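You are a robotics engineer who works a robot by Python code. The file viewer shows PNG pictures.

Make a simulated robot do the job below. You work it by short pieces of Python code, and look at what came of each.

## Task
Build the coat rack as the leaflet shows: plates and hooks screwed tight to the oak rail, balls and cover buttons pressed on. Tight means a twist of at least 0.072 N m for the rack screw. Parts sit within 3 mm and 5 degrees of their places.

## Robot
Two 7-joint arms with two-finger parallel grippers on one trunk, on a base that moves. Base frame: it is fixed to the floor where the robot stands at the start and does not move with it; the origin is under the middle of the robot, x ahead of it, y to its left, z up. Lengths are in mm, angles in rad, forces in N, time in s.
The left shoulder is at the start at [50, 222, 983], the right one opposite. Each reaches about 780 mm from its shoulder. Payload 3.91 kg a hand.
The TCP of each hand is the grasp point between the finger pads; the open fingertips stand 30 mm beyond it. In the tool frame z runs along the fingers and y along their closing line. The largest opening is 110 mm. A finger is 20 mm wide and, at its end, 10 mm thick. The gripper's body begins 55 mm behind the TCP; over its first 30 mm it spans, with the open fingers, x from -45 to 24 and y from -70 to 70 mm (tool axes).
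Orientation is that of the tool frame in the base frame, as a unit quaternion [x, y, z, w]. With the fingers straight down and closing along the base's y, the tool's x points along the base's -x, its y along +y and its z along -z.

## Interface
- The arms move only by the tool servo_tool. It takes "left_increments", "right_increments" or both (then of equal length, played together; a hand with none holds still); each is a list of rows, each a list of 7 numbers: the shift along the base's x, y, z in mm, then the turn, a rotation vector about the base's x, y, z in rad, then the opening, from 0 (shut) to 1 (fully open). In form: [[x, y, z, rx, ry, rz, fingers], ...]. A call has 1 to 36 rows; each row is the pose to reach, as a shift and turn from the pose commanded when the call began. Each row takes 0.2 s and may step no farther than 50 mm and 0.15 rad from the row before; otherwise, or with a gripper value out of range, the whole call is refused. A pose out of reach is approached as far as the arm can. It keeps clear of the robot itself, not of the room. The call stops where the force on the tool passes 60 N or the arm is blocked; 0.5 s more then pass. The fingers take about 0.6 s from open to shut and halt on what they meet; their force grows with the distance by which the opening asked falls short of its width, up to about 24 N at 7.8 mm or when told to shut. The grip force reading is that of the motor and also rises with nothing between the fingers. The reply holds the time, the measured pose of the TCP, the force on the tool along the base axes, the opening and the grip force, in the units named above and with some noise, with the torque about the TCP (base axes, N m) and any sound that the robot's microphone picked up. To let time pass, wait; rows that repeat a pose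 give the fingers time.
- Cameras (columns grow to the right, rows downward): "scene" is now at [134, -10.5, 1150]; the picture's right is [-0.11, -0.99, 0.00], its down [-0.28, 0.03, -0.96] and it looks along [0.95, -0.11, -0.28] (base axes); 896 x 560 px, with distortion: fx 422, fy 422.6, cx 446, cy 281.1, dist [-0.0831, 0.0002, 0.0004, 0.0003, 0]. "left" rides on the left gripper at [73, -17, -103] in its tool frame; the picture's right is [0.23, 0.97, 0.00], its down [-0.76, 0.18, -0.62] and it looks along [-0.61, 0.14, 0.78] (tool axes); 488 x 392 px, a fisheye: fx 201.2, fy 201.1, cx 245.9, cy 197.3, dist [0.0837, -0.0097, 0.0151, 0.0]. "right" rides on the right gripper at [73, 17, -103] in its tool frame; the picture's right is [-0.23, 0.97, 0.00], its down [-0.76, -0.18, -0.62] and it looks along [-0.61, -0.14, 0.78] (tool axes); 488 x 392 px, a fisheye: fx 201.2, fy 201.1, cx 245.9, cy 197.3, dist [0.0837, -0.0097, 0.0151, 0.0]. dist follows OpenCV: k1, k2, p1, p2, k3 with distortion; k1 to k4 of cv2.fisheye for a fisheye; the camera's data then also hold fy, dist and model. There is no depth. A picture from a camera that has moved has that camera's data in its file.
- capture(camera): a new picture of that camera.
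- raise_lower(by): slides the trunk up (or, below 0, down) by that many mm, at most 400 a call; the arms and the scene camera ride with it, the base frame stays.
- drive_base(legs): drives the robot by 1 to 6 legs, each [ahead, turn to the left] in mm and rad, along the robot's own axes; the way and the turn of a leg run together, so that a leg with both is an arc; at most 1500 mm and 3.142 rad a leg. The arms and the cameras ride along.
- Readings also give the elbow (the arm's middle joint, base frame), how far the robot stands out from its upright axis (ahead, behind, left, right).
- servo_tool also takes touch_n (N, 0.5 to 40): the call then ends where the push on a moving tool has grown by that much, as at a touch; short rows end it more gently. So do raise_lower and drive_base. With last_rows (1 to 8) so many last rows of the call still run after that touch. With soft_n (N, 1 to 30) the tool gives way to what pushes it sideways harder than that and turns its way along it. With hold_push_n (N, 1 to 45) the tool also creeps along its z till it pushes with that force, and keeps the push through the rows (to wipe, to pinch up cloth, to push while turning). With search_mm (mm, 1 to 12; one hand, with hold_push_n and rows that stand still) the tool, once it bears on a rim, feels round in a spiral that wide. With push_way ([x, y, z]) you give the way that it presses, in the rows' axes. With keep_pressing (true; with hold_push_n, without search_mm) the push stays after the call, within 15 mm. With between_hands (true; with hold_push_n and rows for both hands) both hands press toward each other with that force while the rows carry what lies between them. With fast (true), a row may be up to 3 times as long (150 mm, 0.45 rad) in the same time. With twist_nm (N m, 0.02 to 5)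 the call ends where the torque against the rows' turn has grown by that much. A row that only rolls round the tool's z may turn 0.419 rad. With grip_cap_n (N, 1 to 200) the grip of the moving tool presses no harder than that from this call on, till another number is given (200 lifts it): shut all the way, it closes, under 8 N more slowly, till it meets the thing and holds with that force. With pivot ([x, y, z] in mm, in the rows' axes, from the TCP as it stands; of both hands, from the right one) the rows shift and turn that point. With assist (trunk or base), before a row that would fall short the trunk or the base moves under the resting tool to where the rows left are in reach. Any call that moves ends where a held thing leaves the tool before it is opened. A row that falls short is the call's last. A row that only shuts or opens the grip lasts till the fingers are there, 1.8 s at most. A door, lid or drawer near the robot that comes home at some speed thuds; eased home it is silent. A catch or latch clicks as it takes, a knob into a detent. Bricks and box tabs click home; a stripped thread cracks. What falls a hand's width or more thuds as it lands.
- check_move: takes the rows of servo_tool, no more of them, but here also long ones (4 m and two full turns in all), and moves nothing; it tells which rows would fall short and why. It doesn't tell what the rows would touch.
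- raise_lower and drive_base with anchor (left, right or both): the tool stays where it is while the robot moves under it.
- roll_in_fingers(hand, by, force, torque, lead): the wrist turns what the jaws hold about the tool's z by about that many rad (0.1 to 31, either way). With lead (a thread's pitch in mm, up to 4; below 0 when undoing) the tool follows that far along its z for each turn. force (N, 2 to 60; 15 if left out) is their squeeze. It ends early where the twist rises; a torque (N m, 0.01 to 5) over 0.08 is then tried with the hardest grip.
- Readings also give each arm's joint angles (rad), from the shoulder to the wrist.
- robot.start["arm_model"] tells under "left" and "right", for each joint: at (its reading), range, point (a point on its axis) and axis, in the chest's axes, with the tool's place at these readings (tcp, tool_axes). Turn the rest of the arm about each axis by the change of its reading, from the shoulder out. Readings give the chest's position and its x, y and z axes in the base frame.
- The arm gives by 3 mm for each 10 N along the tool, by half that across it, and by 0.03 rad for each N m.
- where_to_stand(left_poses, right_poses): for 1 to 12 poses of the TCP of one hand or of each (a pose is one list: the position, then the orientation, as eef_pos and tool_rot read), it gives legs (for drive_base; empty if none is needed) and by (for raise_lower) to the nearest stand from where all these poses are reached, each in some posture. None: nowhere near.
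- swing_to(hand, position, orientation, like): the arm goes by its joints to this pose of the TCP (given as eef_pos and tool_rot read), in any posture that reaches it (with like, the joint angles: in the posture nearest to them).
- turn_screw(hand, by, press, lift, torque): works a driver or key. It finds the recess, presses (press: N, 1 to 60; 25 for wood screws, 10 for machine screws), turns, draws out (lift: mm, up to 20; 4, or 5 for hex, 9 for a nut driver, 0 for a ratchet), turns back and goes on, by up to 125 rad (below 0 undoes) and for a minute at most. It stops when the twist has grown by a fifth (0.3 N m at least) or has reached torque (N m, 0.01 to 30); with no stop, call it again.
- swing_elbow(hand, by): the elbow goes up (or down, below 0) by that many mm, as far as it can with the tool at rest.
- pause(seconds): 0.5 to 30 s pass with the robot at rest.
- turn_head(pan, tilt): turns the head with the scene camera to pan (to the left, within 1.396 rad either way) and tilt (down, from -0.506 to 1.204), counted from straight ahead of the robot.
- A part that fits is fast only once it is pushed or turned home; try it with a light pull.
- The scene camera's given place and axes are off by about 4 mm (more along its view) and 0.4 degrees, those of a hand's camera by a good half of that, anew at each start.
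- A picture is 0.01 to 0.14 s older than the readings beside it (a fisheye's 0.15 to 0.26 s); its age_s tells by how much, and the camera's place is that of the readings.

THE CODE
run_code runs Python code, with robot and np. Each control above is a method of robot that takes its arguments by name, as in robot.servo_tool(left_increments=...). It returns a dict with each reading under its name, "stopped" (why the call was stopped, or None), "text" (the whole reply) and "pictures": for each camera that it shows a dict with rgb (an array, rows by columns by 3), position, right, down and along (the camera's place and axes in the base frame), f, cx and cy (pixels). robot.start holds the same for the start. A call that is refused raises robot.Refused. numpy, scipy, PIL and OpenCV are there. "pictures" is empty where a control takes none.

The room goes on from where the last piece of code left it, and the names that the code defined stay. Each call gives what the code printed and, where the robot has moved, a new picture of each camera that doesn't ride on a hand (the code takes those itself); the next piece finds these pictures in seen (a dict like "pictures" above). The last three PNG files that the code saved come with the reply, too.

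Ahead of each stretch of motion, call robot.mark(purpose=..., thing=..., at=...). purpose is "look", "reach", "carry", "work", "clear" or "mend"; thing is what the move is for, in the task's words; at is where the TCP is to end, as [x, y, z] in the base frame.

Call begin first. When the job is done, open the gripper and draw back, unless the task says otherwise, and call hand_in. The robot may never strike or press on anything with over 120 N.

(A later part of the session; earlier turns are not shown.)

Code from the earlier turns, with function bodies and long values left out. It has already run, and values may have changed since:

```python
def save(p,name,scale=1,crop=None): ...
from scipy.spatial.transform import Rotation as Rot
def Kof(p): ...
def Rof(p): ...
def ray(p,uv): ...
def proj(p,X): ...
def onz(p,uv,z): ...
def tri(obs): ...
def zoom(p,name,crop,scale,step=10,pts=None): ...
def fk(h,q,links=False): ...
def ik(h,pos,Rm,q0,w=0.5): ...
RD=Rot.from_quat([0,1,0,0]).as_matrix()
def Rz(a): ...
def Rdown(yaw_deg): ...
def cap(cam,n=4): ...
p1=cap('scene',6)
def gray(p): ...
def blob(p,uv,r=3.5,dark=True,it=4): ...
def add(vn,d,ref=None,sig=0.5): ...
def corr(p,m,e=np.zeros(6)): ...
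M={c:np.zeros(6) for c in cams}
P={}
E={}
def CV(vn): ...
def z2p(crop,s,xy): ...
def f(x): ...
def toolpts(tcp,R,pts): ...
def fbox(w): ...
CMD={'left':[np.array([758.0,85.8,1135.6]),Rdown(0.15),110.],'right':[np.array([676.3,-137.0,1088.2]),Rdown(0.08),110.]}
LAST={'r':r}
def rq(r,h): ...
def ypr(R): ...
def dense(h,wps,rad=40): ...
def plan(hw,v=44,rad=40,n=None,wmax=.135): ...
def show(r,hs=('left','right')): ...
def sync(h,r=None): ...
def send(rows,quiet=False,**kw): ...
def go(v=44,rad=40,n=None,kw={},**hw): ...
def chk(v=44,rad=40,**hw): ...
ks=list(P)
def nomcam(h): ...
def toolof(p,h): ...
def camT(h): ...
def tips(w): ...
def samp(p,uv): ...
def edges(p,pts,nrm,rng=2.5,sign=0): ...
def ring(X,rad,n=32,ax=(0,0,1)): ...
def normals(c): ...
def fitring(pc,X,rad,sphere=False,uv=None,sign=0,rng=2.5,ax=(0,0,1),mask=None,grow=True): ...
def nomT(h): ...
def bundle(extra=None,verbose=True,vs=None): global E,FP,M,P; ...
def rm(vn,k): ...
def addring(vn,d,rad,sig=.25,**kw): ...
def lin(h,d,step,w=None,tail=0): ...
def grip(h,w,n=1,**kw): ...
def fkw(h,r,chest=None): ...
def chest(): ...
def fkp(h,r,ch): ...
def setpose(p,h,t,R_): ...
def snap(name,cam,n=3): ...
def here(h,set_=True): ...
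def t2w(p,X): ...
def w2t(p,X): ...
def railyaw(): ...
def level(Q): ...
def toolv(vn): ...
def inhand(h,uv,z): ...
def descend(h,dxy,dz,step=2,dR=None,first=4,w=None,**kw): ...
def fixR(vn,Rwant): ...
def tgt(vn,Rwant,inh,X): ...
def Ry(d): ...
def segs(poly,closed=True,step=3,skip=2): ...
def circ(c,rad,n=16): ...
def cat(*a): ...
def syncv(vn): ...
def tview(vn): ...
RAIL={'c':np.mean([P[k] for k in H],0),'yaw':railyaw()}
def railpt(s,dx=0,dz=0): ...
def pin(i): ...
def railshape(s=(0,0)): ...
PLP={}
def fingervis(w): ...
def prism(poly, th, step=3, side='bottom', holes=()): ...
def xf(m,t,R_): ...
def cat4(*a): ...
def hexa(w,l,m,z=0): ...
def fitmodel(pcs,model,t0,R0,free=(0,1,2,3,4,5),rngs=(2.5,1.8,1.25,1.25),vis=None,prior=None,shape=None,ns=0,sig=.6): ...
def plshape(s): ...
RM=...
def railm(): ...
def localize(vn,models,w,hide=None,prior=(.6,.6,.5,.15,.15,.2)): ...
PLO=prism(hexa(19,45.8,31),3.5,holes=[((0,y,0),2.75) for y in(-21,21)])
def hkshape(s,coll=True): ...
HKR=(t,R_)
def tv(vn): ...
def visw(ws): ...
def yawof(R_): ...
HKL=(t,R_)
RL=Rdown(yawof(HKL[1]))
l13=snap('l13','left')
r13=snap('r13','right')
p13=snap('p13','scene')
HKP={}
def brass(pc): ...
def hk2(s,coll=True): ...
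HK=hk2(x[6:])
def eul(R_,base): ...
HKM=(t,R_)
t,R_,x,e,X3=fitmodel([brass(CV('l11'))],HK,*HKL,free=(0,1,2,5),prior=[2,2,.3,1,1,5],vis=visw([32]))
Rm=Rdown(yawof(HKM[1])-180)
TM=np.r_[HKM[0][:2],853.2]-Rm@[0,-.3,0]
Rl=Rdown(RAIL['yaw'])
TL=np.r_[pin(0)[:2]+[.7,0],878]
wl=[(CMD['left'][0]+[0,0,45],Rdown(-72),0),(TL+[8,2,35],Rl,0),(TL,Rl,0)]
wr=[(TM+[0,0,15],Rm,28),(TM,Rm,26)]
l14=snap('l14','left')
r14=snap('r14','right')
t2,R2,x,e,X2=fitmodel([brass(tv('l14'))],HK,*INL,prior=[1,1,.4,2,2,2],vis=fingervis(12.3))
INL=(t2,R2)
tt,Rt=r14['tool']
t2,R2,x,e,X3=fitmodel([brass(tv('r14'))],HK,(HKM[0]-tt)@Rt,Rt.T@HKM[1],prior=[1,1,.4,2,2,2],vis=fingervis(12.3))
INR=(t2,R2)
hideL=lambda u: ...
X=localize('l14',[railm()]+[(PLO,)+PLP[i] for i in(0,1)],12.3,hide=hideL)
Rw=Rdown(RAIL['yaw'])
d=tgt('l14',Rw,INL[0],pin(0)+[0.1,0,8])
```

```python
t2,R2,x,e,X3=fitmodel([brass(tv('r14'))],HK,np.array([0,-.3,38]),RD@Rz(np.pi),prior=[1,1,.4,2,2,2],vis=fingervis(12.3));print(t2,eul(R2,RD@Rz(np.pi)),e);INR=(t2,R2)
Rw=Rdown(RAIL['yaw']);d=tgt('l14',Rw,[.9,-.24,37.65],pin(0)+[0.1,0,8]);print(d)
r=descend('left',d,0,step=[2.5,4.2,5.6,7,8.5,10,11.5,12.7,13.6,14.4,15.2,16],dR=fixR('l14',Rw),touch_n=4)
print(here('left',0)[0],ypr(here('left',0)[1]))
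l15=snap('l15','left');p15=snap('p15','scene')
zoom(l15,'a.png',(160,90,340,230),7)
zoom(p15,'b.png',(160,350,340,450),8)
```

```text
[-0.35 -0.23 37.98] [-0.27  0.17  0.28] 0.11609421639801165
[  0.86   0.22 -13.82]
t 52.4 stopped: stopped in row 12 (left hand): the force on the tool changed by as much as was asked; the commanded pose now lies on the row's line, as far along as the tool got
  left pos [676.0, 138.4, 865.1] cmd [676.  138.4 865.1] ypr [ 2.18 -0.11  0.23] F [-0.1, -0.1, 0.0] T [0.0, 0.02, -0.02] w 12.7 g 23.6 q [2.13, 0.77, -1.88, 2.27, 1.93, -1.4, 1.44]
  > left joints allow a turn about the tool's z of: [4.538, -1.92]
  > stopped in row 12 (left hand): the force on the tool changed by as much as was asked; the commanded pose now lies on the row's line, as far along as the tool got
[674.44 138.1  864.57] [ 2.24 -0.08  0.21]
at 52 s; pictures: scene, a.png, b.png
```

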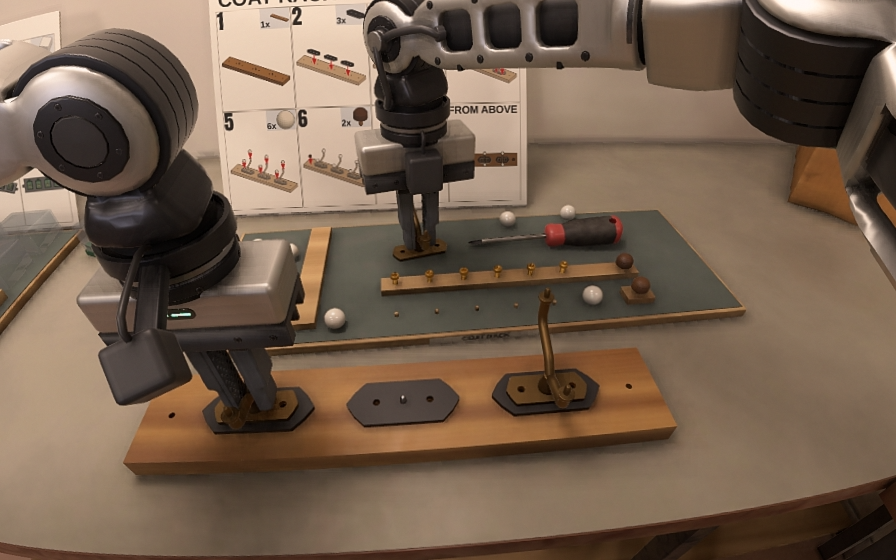

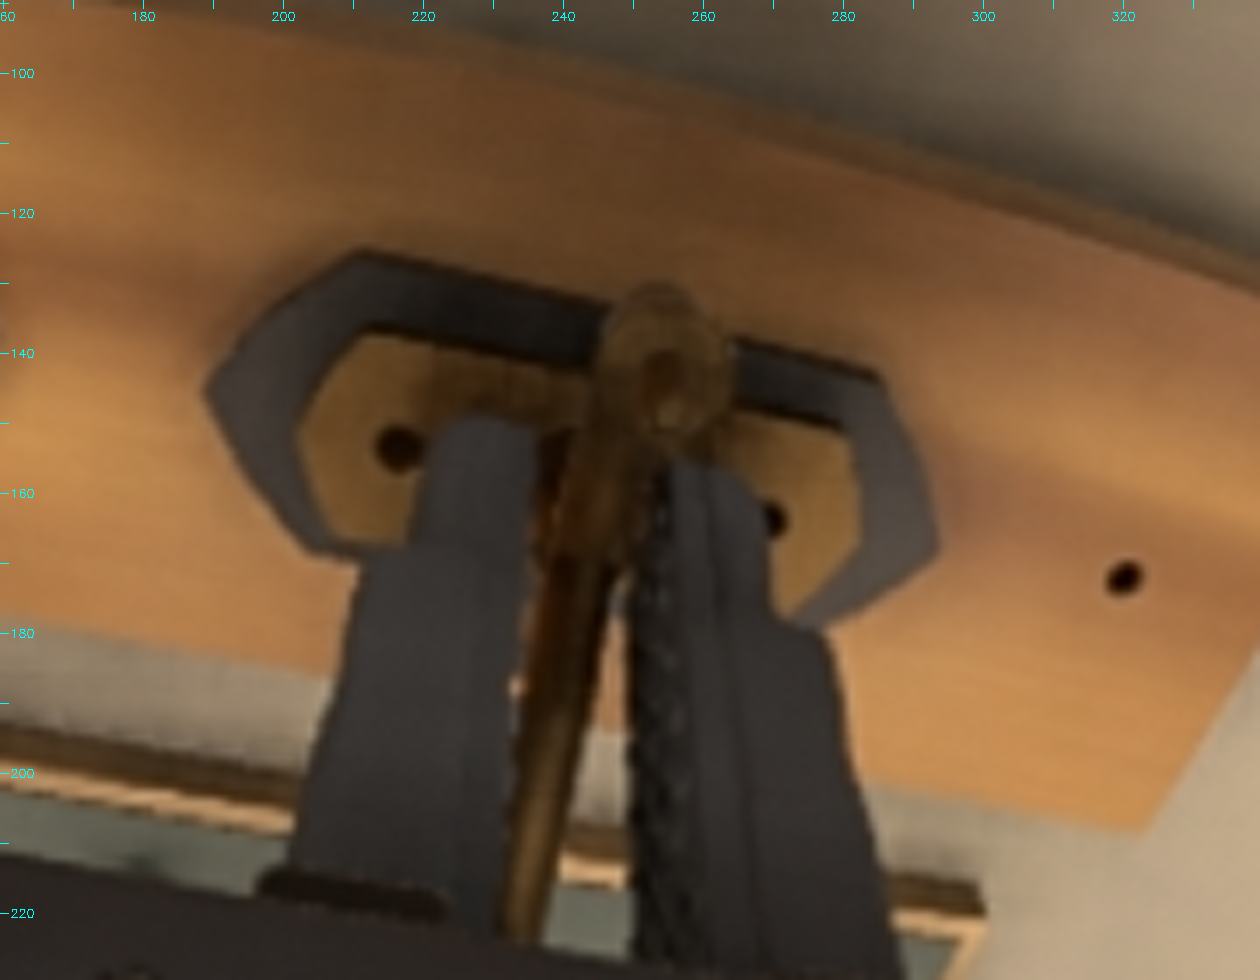

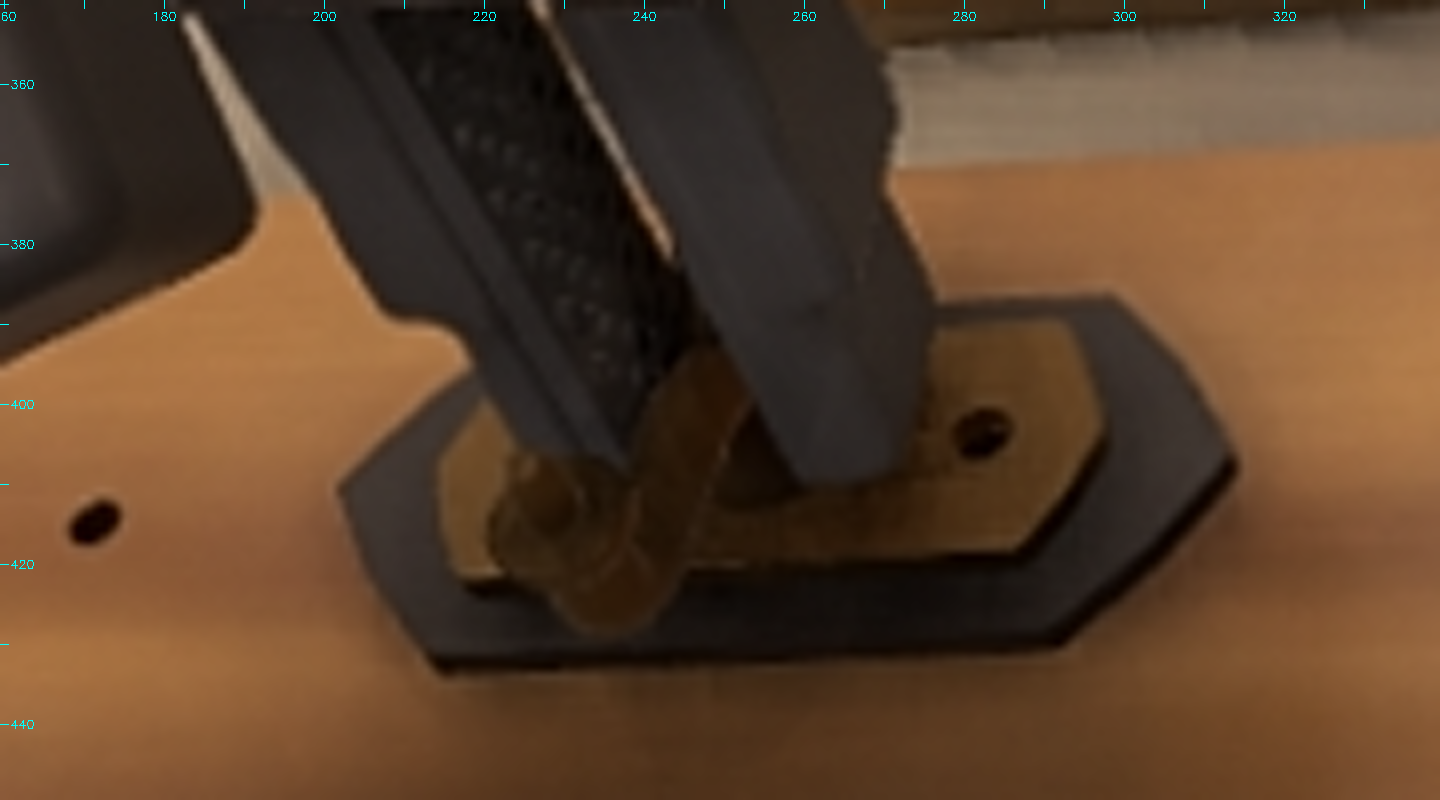

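```python
here('left');here('right')
robot.mark(purpose='clear',thing='hook',at=[740,190,945])
r=grip('left',28,quiet=True)
Rr=Rdown(RAIL['yaw']-180);TR=np.r_[pin(1)[:2]+[.35,0],878]
wl=[([674.5,138,945],Rdown(0),28),([740,190,950],Rdown(-55),20)]
wr=[([886,10.5,900],Rdown(-166),0),(TR+[8,0,28],Rr,0),(TR,Rr,0)]
chk(left=wl,right=wr)
robot.mark(purpose='carry',thing='hook',at=list((TR-[0,0,13]).round(1)))
r=go(v=34,rad=25,left=wl,right=wr)
r16=snap('r16','right');p16=snap('p16','scene');l16=snap('l16','left')
t2,R2,x,e,X2=fitmodel([brass(tv('r16'))],HK,*INR,prior=[1,1,.4,2,2,2],vis=fingervis(12.3));print(t2,eul(R2,RD@Rz(np.pi)),e)
hideR=lambda u:(u[:,0]>200)&(u[:,0]<290)&(u[:,1]>133)|((u[:,0]>205)&(u[:,0]<240)&(u[:,1]>118))
X=localize('r16',[railm()]+[(PLO,)+PLP[i] for i in PLP],12.3,hide=hideR)
zoom(r16,'a.png',(60,60,440,250),4,pts=np.vstack([proj(corr(r16,M['right']),X),proj(tv('r16'),X2)]))
Rw=Rdown(RAIL['yaw']-180);d=tgt('r16',Rw,INR[0],pin(1)+[0.1,0,8]);print(d,ypr(toolv('r16')[1]))
```

```text
10 every row is in reach
t 55.6 stopped: None
  left pos [740.3, 190.3, 950.0] cmd [740. 190. 950.] ypr [-55.13   0.46  -0.15] F [-1.2, 0.0, -0.1] T [-0.02, -0.01, -0.01] w 20.6 g 0.0 q [2.08, 0.86, -1.65, 1.94, 2.0, -1.74, 0.14]
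  right pos [676.7, 23.3, 876.8] cmd [676.9  23.4 878. ] ypr [-177.82   -0.11    0.12] F [0.4, -0.3, -1.4] T [0.04, -0.02, 0.0] w 12.3 g 23.9 q [2.29, 0.13, -1.95, 1.92, -0.93, 1.15, 1.47]
  > left joints allow a turn about the tool's z of: [3.142, -3.142]
  > right joints allow a turn about the tool's z of: [2.094, -4.712]
[-0.08 -0.23 38.04] [-0.63  0.29  0.47] 0.19643608103743698
r16 loc [-1.01  0.56 -1.95 -0.    0.02 -0.  ] res 0.16 336
[ -0.06  -0.95 -14.31] [-177.86   -0.14    0.04]
at 56 s; pictures: scene, a.png
```

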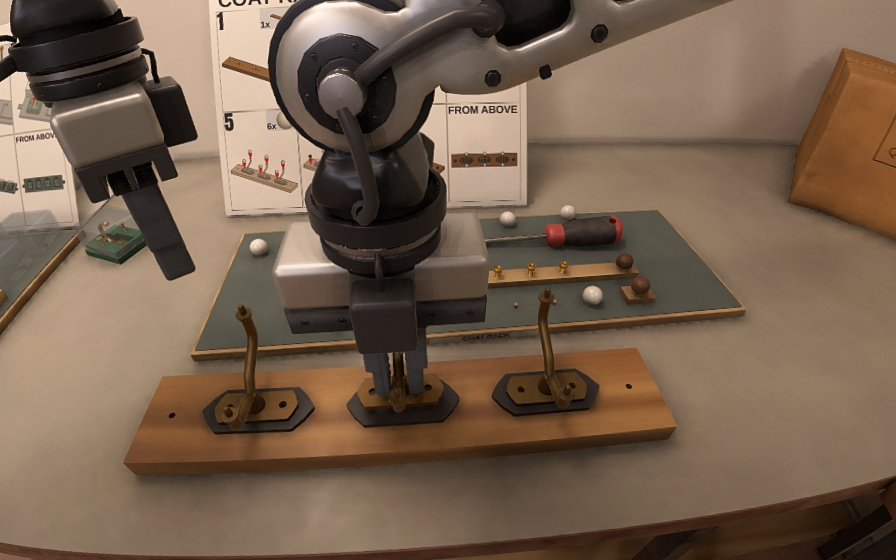

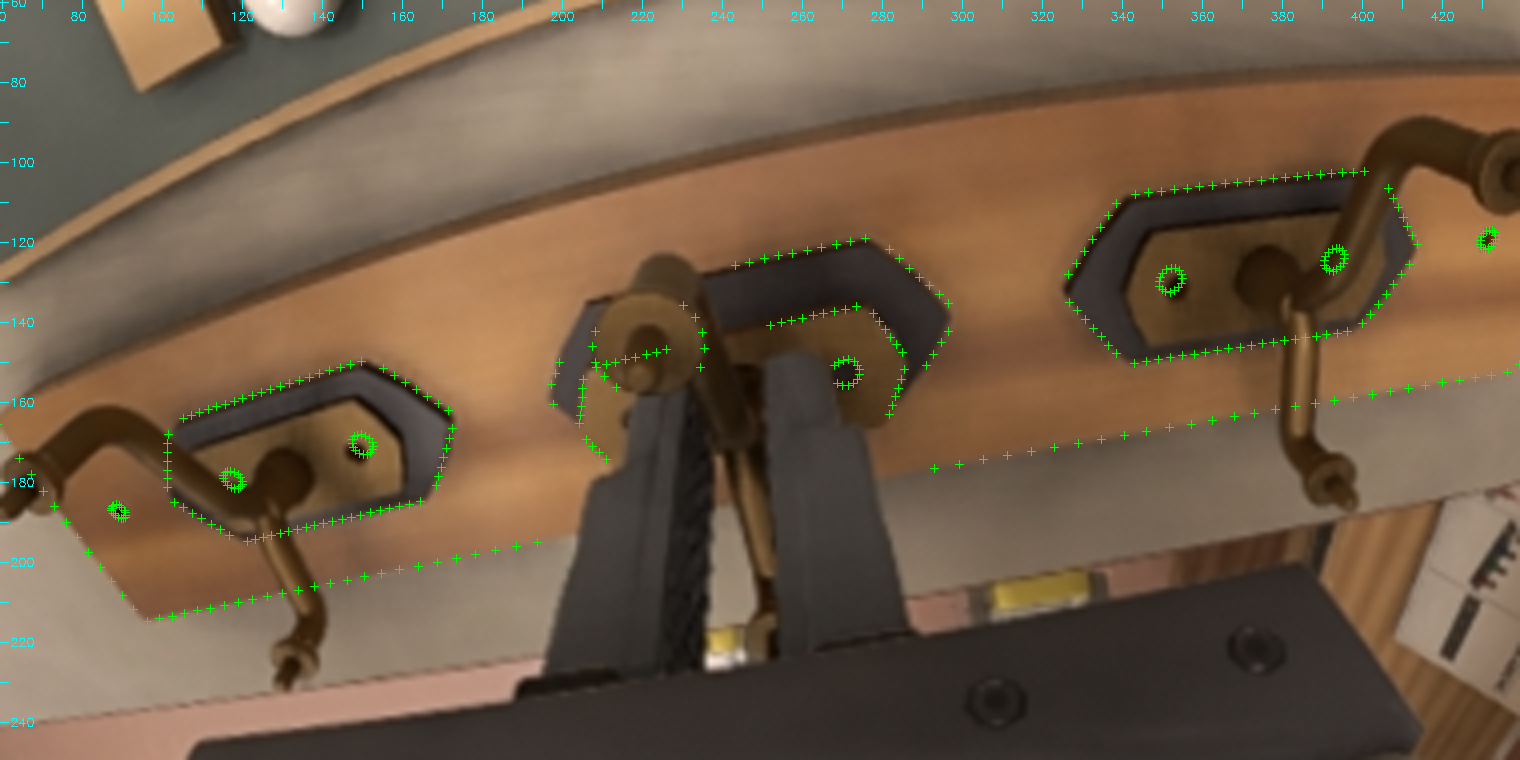

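```python
PLE=prism(hexa(19,45.8,31),4)
for i in PLP: PLP[i]=(np.r_[PLP[i][0][:2],RAIL['c'][2]+4],PLP[i][1])
r16b=snap('r16b','right');print(r16b['age_s'],r16['age_s'],r16b['tool'][0],r16['tool'][0],r16b['given'][0],np.abs(r16b['rgb'].astype(int)-r16['rgb']).mean(),p16['position'])
for vn in('r16','r16b'):
    X=localize(vn,[railm()]+[(PLE,)+PLP[i] for i in PLP],12.3,hide=hideR)
    d=tgt(vn,Rw,[-.25,-.23,38],pin(1)+[0.1,0,8]);print(d,ypr(toolv(vn)[1]))
```

```text
0.212 0.212 [676.07  24.65 877.48] [676.07  24.65 877.48] [676.77  24.71 877.23] 0.4831447948031672 [ 488.9   -3.9 1110.2]
r16 loc [-1.03  0.54 -2.04 -0.    0.01  0.01] res 0.108 272
[ -0.17  -0.97 -14.38] [-177.87   -0.14    0.04]
r16b loc [-1.03  0.55 -2.04 -0.    0.    0.  ] res 0.109 272
[ -0.17  -0.96 -14.38] [-177.87   -0.13    0.04]
at 56 s; pictures: none, as the robot has not moved
```

```python
r=robot.pause(seconds=.5);LAST['r']=r
r16b=snap('r16b','right');print(r16b['tool'][0],r16b['given'][0],np.abs(r16b['rgb'].astype(int)-r16['rgb']).mean())
X=localize('r16b',[railm()]+[(PLE,)+PLP[i] for i in PLP],12.3,hide=hideR)
d=tgt('r16b',Rw,[-.25,-.23,38],pin(1)+[0.1,0,8]);print(d,ypr(toolv('r16b')[1]))
```

```text
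[676.17  24.43 877.64] [676.84  24.72 877.34] 2.8698195466711276
r16b loc [-0.39  0.47 -0.1  -0.07 -0.    0.03] res 0.092 274
[  0.37  -0.82 -12.61] [-177.84   -0.09   -0.  ]
at 56 s; pictures: scene
```

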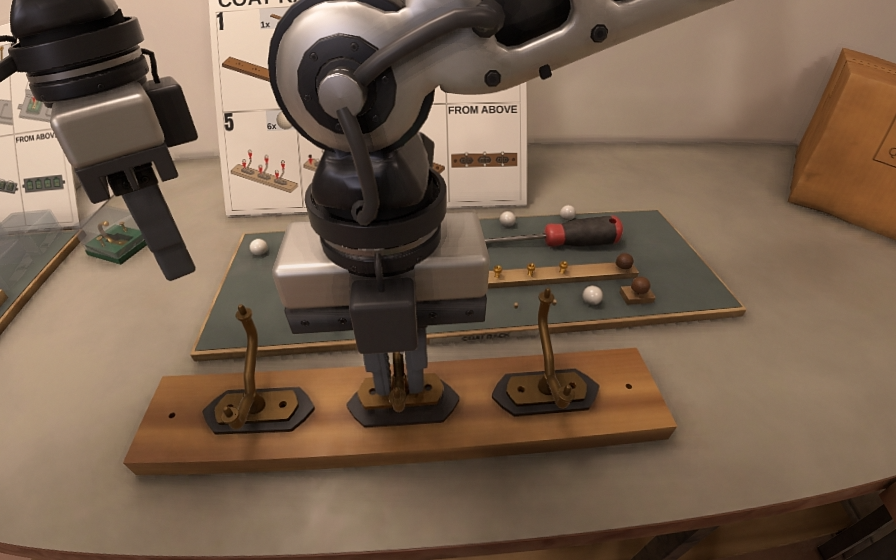

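```python
def plan(hw,v=44,rad=40,n=None,wmax=.135):
    D={h:dense(h,w,rad) for h,w in hw.items()};S={}
    for h,d in D.items():
        e=np.diff(d,axis=0);S[h]=np.r_[0,np.cumsum(np.max([np.linalg.norm(e[:,:3],axis=1)/v,np.linalg.norm(e[:,3:6],axis=1)/wmax,np.abs(e[:,6])/60],0)+1e-9)]
    T=max(s[-1] for s in S.values());N=n or max(3,int(np.ceil(T+2.6)))
    wt=np.ones(N)
    if N>=5: wt[0]=.55;wt[-1]=.025;wt[-2]=.25;wt[-3]=.65
    else: wt[-1]=.04;wt[-2]=.5
    u=np.cumsum(wt)/wt.sum();rows={}
    for h,d in D.items():
        R=np.array([np.interp(u*S[h][-1],S[h],d[:,k]) for k in range(7)]).T;R[:,6]=np.clip(R[:,6]/110,0,1);rows[h]=R
    return rows
Rw=Rdown(RAIL['yaw']-180-.1);d=tgt('r16b',Rw,[-.25,-.23,38],pin(1)+[0.1,0,8])
r=descend('right',d,0,step=[2.5,4,5.3,6.6,8,9.5,10.8,11.8,12.6,13.4,14.2,15],dR=fixR('r16b',Rw),touch_n=4)
print(here('right',0)[0],ypr(here('right',0)[1]))
r17=snap('r17','right');p17=snap('p17','scene')
zoom(r17,'a.png',(160,90,340,230),7)
```

```text
t 59.2 stopped: stopped in row 12 (right hand): the force on the tool changed by as much as was asked; the commanded pose now lies on the row's line, as far along as the tool got
  right pos [676.8, 22.9, 864.4] cmd [676.8  22.9 864.4] ypr [-178.62   -0.11    0.  ] F [-0.2, 0.0, 0.1] T [-0.01, 0.02, -0.02] w 12.3 g 24.5 q [2.27, 0.12, -1.97, 1.93, -0.95, 1.12, 1.49]
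  > right joints allow a turn about the tool's z of: [2.094, -4.712]
  > stopped in row 12 (right hand): the force on the tool changed by as much as was asked; the commanded pose now lies on the row's line, as far along as the tool got
[676.47  23.   865.05] [-178.68   -0.04   -0.01]
at 59 s; pictures: scene, a.png
```

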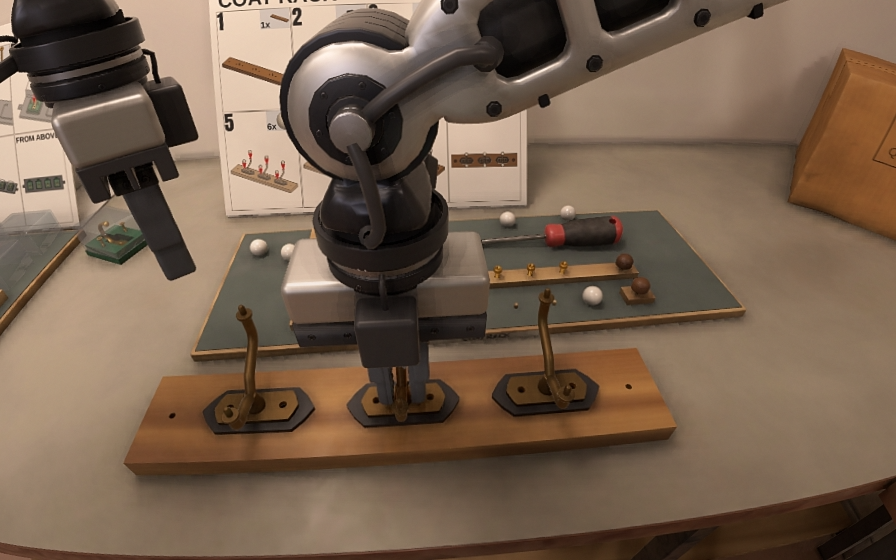

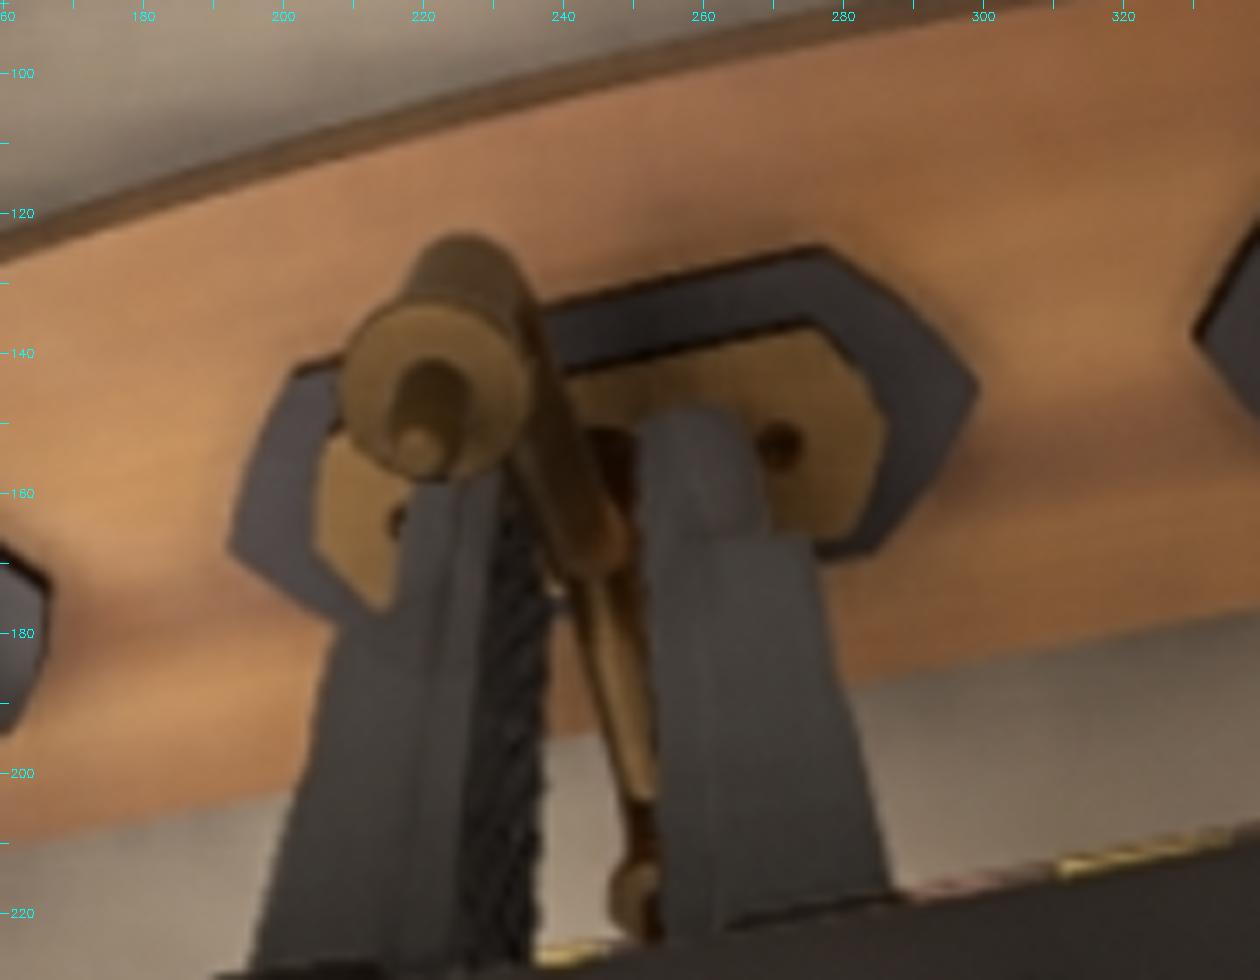

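```python
def Rx(d): return Rot.from_rotvec([np.radians(d),0,0]).as_matrix()
here('left');here('right')
RS=Rdown(RAIL['yaw']-90)
wr=[([676.5,23,955],Rdown(-176),30),([690,-130,985],Rdown(-135),45),([735,-280,1000],Rx(25)@Rdown(-90),50)]
T1=np.r_[P['s1'][:2],876]
wl=[([775,170,950],Rdown(-70),18),(T1+[-2,6,55],RS,18),(T1,RS,18)]
chk(right=wr);chk(left=wl)
rows=plan(dict(left=wl,right=wr),40,30)
for a,b in zip(rows['left'],rows['right']): print((CMD['left'][0]+a[:3]).round(0),np.degrees(a[5]).round(0),(CMD['right'][0]+b[:3]).round(0),np.degrees(b[3:6]).round(0))
```

```text
17 every row is in reach
9 every row is in reach
[744. 188. 950.] -2.0 [676.  23. 886.] [0. 0. 1.]
[752. 183. 950.] -5.0 [676.  23. 924.] [0. 0. 2.]
[760. 178. 950.] -9.0 [678.   8. 956.] [0. 0. 7.]
[768. 171. 949.] -12.0 [680. -20. 963.] [ 0.  0. 14.]
[777. 160. 948.] -16.0 [683. -47. 969.] [ 0.  0. 21.]
[784. 144. 946.] -19.0 [685. -75. 974.] [ 0.  0. 29.]
[790. 128. 944.] -21.0 [ 688. -102.  980.] [ 0.  0. 36.]
[795. 111. 941.] -23.0 [ 691. -129.  984.] [ 1. -1. 43.]
[801.  95. 939.] -26.0 [ 697. -153.  987.] [ 3. -3. 50.]
[807.  78. 936.] -28.0 [ 703. -174.  989.] [ 6. -6. 56.]
[812.  61. 934.] -30.0 [ 710. -196.  992.] [ 9. -8. 63.]
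[817.  47. 925.] -32.0 [ 716. -217.  994.] [ 11. -11.  69.]
[820.  39. 910.] -33.0 [ 723. -239.  996.] [ 14. -14.  75.]
[821.  37. 892.] -33.0 [ 729. -260.  998.] [ 17. -17.  81.]
[821.  35. 881.] -33.0 [ 733. -274.  999.] [ 19. -19.  85.]
[821.  35. 876.] -33.0 [ 735. -279. 1000.] [ 20. -19.  87.]
[822.  35. 876.] -33.0 [ 735. -280. 1000.] [ 20. -19.  87.]
at 59 s; pictures: scene
```

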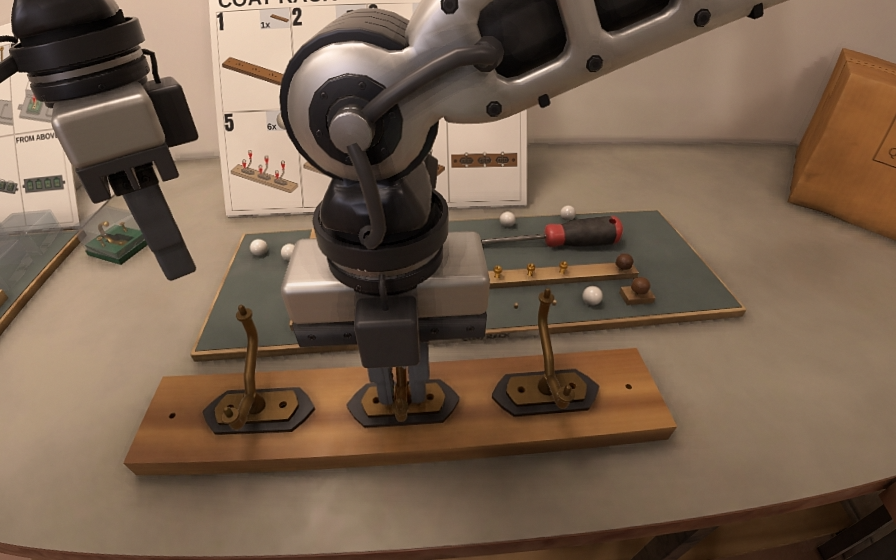

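```python
robot.mark(purpose='clear',thing='hook',at=[735,-280,1000])
r=grip('right',28,quiet=True)
robot.mark(purpose='reach',thing='screw',at=[821.5,34.7,856])
r=go(v=40,rad=30,left=wl,right=wr);print(r['right_elbow'],r['left_elbow'])
l18=snap('l18','left');r18=snap('r18','right');p18=snap('p18','scene')
zoom(l18,'a.png',(190,100,300,230),9,pts=proj(CV('l18'),[P[k] for k in ks]))
zoom(p18,'b.png',(160,280,660,450),3)
save(r18,'c.png',3)
```

```text
t 63.6 stopped: None
  left pos [824.7, 34.7, 875.5] cmd [821.5  34.8 876. ] ypr [-88.38   0.24   0.08] F [-0.1, -0.9, -0.2] T [-0.01, -0.02, 0.01] w 18.5 g 0.0 q [1.86, 0.3, -1.7, 1.48, 1.85, -1.56, -0.38]
  right pos [735.7, -279.8, 999.3] cmd [ 735. -280. 1000.] ypr [-89.96   0.18  24.83] F [-0.5, -0.8, 0.7] T [0.0, -0.01, 0.0] w 49.9 g 0.2 q [2.1, 1.23, -1.57, 1.79, -0.92, 1.74, -0.84]
  > left joints allow a turn about the tool's z of: [2.618, -3.84]
  > right joints allow a turn about the tool's z of: [4.014, -2.269]
[517.7, -497.1, 1045.6] [693.2, 290.2, 1063.0]
at 64 s; pictures: scene, a.png, b.png, c.png
```

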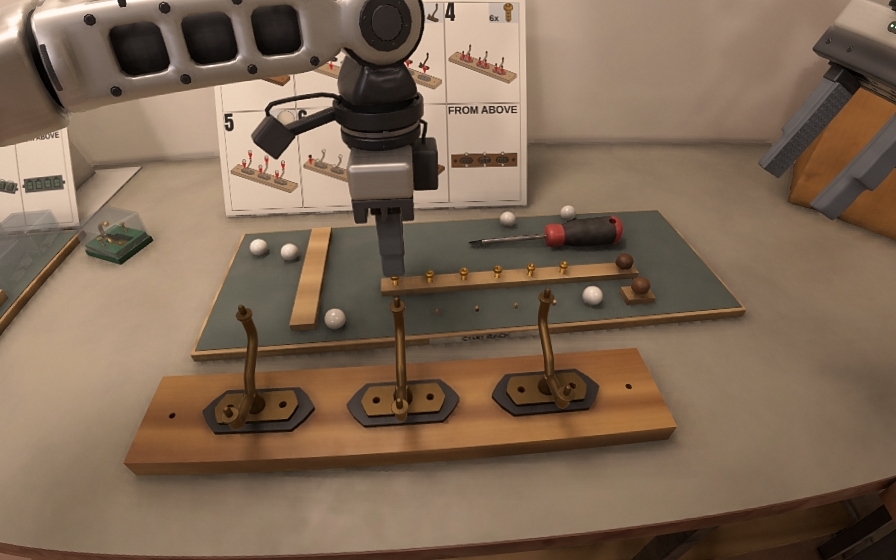

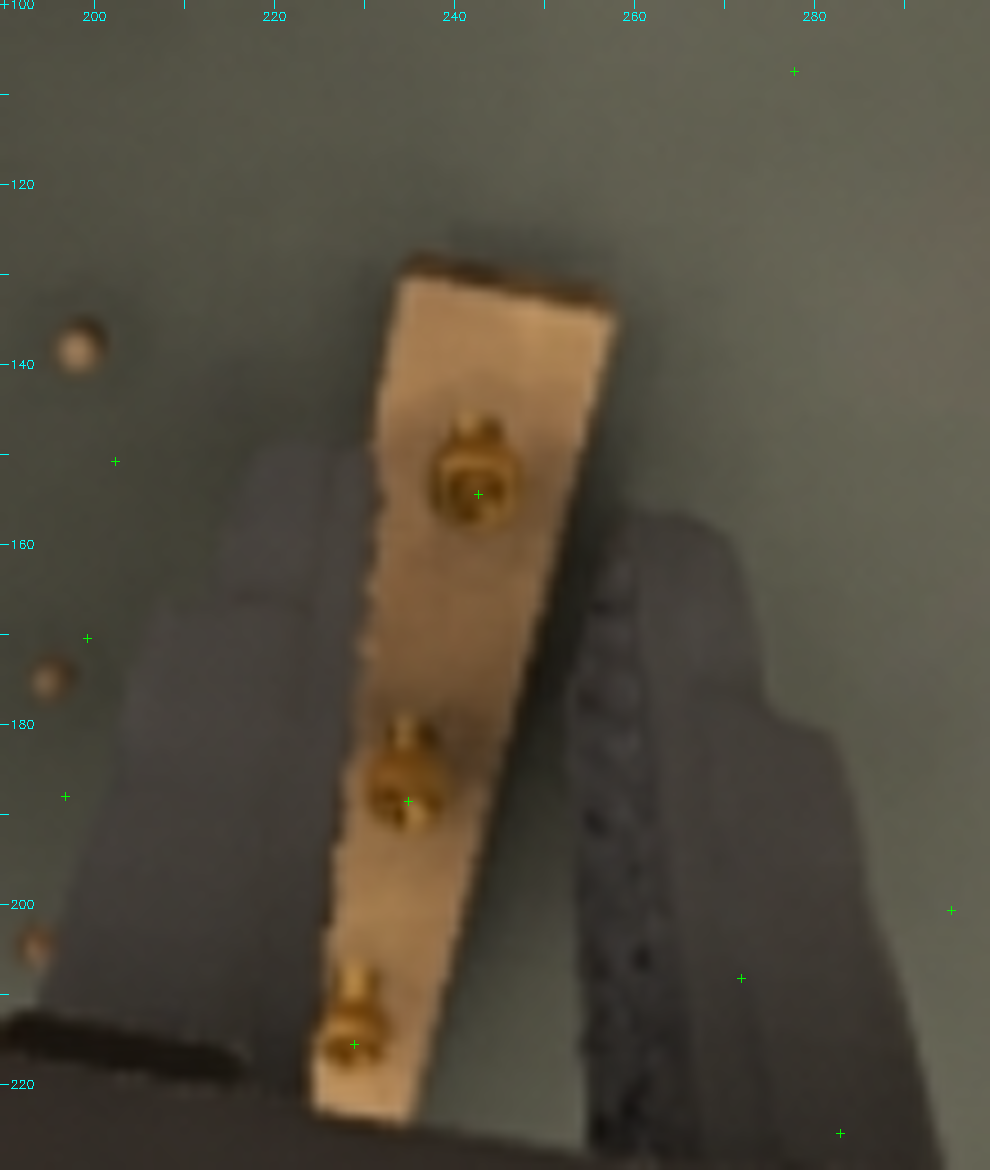

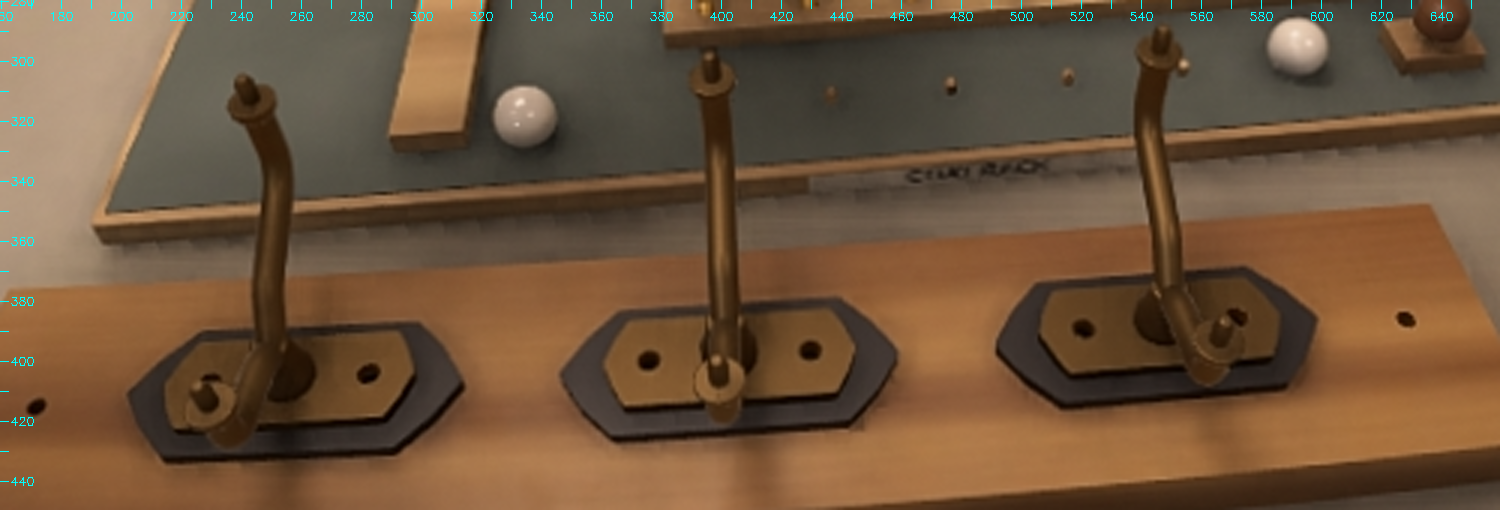

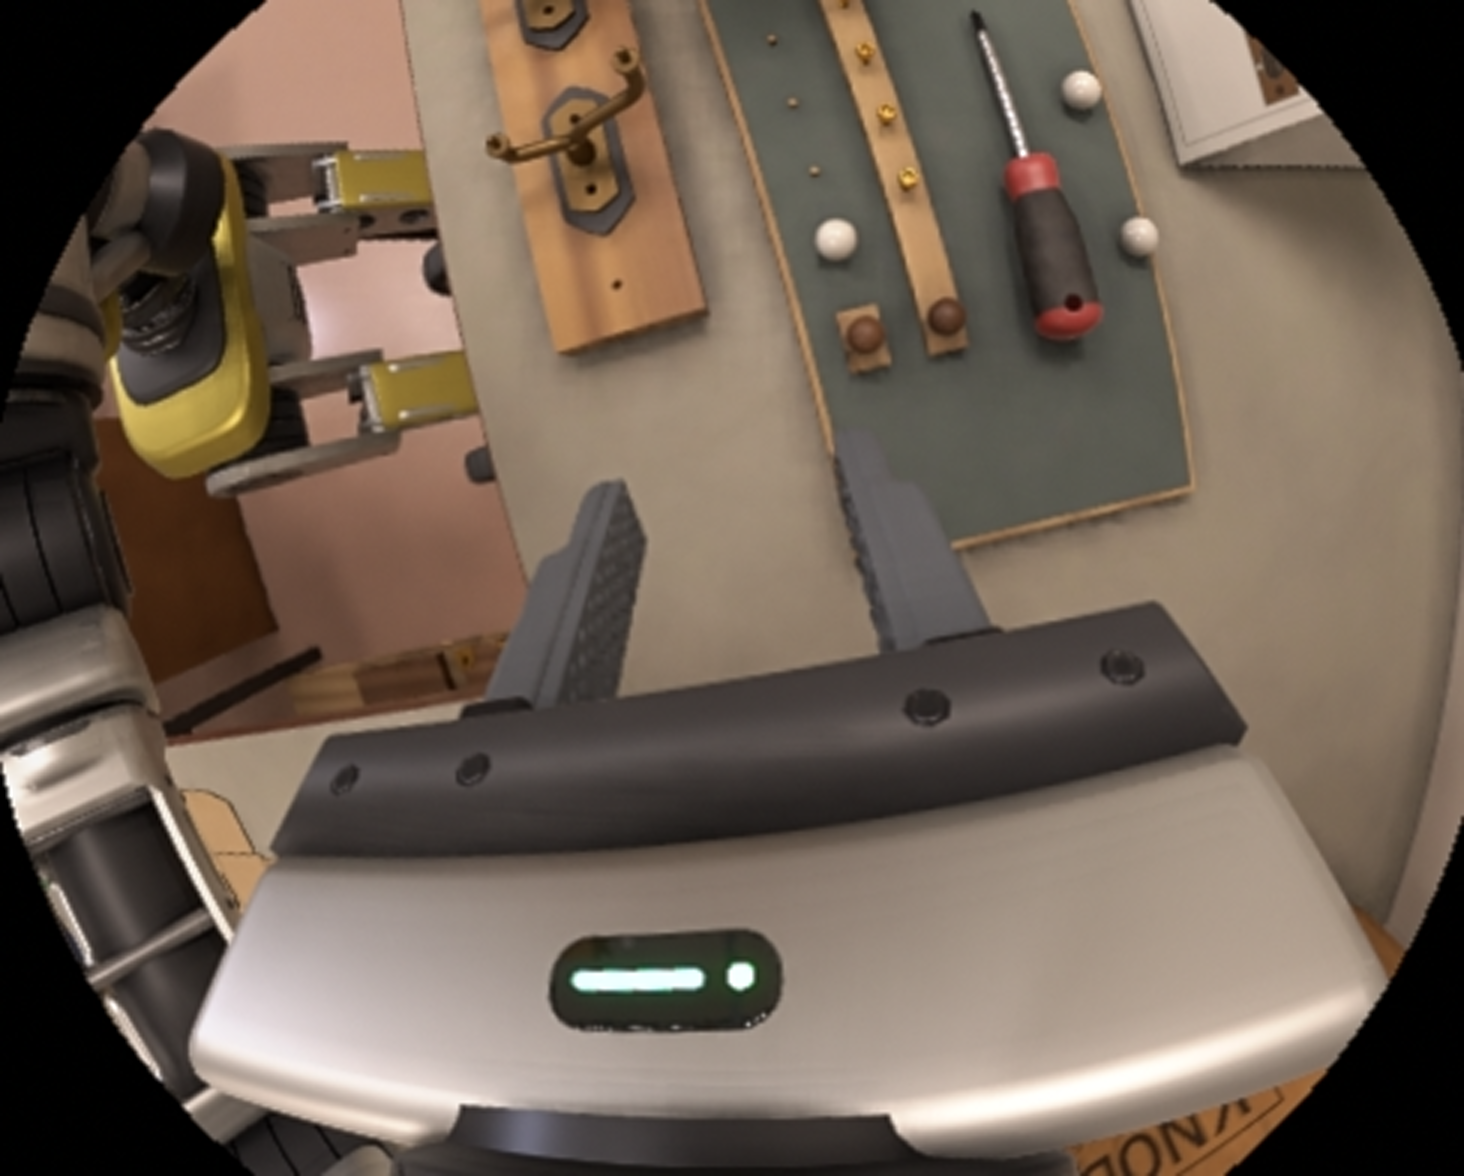

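```python
print(l18['tool'][0],l18['given'][0],ypr(l18['tool'][1]))
X=localize('p18',[railm()],0,prior=(.6,.6,.2,.03,.05,.1))
t,R_,x,e,X=fitmodel([corr(p18,M['scene'])],RM,*railm()[1:],free=(0,1,5));print('rail in p18',x,e)
for k in('b1','b3','b4','b6'): print(k,fitring(corr(p18,M['scene']),P[k],9.6,sphere=True,sign=-1)[0]-proj(corr(p18,M['scene']),P[k]))
X=localize('r18',[railm(),(PLE,)+PLP[2]],50)
X=localize('r17',[railm()]+[(PLE,)+PLP[i] for i in PLP],12.3,hide=hideR)
X=localize('l15',[railm()]+[(PLE,)+PLP[i] for i in(0,1)],12.3,hide=hideL)
Rr0=Rz(np.radians(RAIL['yaw']))
for i,vs,ws in((0,['p18','l15','r17'],[0,12.3,12.3]),(1,['p18','r17'],[0,12.3]),(2,['p18','r18','r17'],[0,50,12.3])):
    t,R_,x,e,X=fitmodel([brass(CV(v)) for v in vs],HK,pin(i)+[0,0,8],Rr0,prior=[2,2,1,2,2,5],vis=visw(ws));print('hook',i,x,e);HKP[i]=(t,R_)
    t,R_,x,e,X=fitmodel([CV(v) for v in vs],PLE,pin(i)+[0,0,4],Rr0,free=(0,1,5),prior=[2,2,1,2,2,5],vis=visw(ws));print('plate',i,x,e);PLP[i]=(t,R_)
def head(vn,k,uv=None):
    pc=CV(vn);uv,s,e=fitring(pc,P[k],4.1,sphere=True,uv=uv,mask=lambda n:~((n[:,1]<-.75)));return uv,onz(pc,uv,830.2),s,e
for k in('s1','s2','s3'): print(k,head('l18',k),P[k])
```

```text
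[822.22  34.45 876.31] [823.22  34.92 874.92] [-88.3    0.22  -0.07]
p18 loc [-0.03 -0.69 -0.01  0.    0.   -0.05] res 0.06 128
rail in p18 [-0.04 -0.72  0.    0.    0.   -0.08] 0.06778231953166779
b1 [0.06 0.01]
b3 [ 0.17 -0.07]
b4 [-0.15 -0.12]
b6 [-0.11 -0.  ]
r18 loc [-0.64  0.24  0.19  0.05  0.08  0.08] res 0.089 119
r17 loc [-0.49  0.23 -0.13 -0.09 -0.    0.  ] res 0.087 277
l15 loc [ 0.26 -0.01 -0.38  0.03 -0.03 -0.02] res 0.094 167
hook 0 [ 0.52 -0.19 -0.26  0.2   0.16  0.99] 0.14897079673850683
plate 0 [ 0.57 -0.22  0.    0.    0.   -0.74] 0.1323377341352313
hook 1 [-0.12 -0.11 -0.35  0.75 -0.34  0.13] 0.10663979047577919
plate 1 [ 0.08  0.12  0.    0.    0.   -0.06] 0.11592990062207623
hook 2 [ 0.36  0.36 -0.38 -0.25 -0.25 -0.14] 0.13694070418382964
plate 2 [0.47 0.03 0.   0.   0.   0.15] 0.10281152798690771
s1 (array([241.06, 153.48]), array([820.04,  35.16, 830.2 ]), np.float64(-0.6834076691869673), np.float64(0.17491645429936906)) [821.51  34.77 830.42]
s2 (array([233.41, 187.92]), array([821.92,  -0.77, 830.2 ]), np.float64(-1.1591174030049067), np.float64(0.18381402938833832)) [823.37  -1.1  830.19]
s3 (array([228.99, 214.37]), array([825.01, -34.89, 830.2 ]), np.float64(0.07413749457955705), np.float64(0.15207711505284535)) [825.25 -36.63 830.17]
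at 64 s; pictures: none, as the robot has not moved
```

```python
def moverail(dt,dyaw):
    c=RAIL['c'].copy();R_=Rz(np.radians(dyaw))
    for D in(PLP,HKP):
        for i in D: D[i]=(R_@(D[i][0]-c)+c+dt,R_@D[i][1])
    RAIL['c']=c+dt;RAIL['yaw']+=dyaw
moverail(np.array([-.04,-.7,0]),-.04);E['p18']=np.zeros(6)
def yel(pc):
    q=dict(pc);im=pc['rgb'].astype(float)+2;g=np.clip(255*(1-im[...,2]/im[...,0]),0,255);q['rgb']=np.repeat(g[...,None],3,2);q.pop('_f',None);return q
def u8(pc): q=dict(pc);q['rgb']=np.clip(pc['rgb'],0,255).astype(np.uint8);return q
pc=yel(CV('l18'));o=[]
for k in('s1','s2','s3'):
    uv,s,e=fitring(pc,P[k],4.4,sphere=True,sign=-1,mask=lambda n:~((n[:,1]<-.8)));print(k,uv,s,e,onz(pc,uv,830.2),P[k]);o.append(uv)
save(np.hstack([zoom(u8(pc),None,(215,135,265,225),10,pts=o),zoom(l18,None,(215,135,265,225),10,pts=o)]),'a.png')
zoom(p1,'b.png',(380,262,445,292),22)
```

```text
s1 [241.29 153.16] -0.9545215258157487 0.20876781147650159 [820.15  35.49 830.2 ] [821.51  34.77 830.42]
s2 [234.79 186.66] 0.07379669798751945 0.1401313994946171 [822.82   0.96 830.2 ] [823.37  -1.1  830.19]
s3 [228.31 213.59] 0.10635158174901524 0.1772717440656686 [824.1 -34.  830.2] [825.25 -36.63 830.17]
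at 64 s; pictures: a.png, b.png
```

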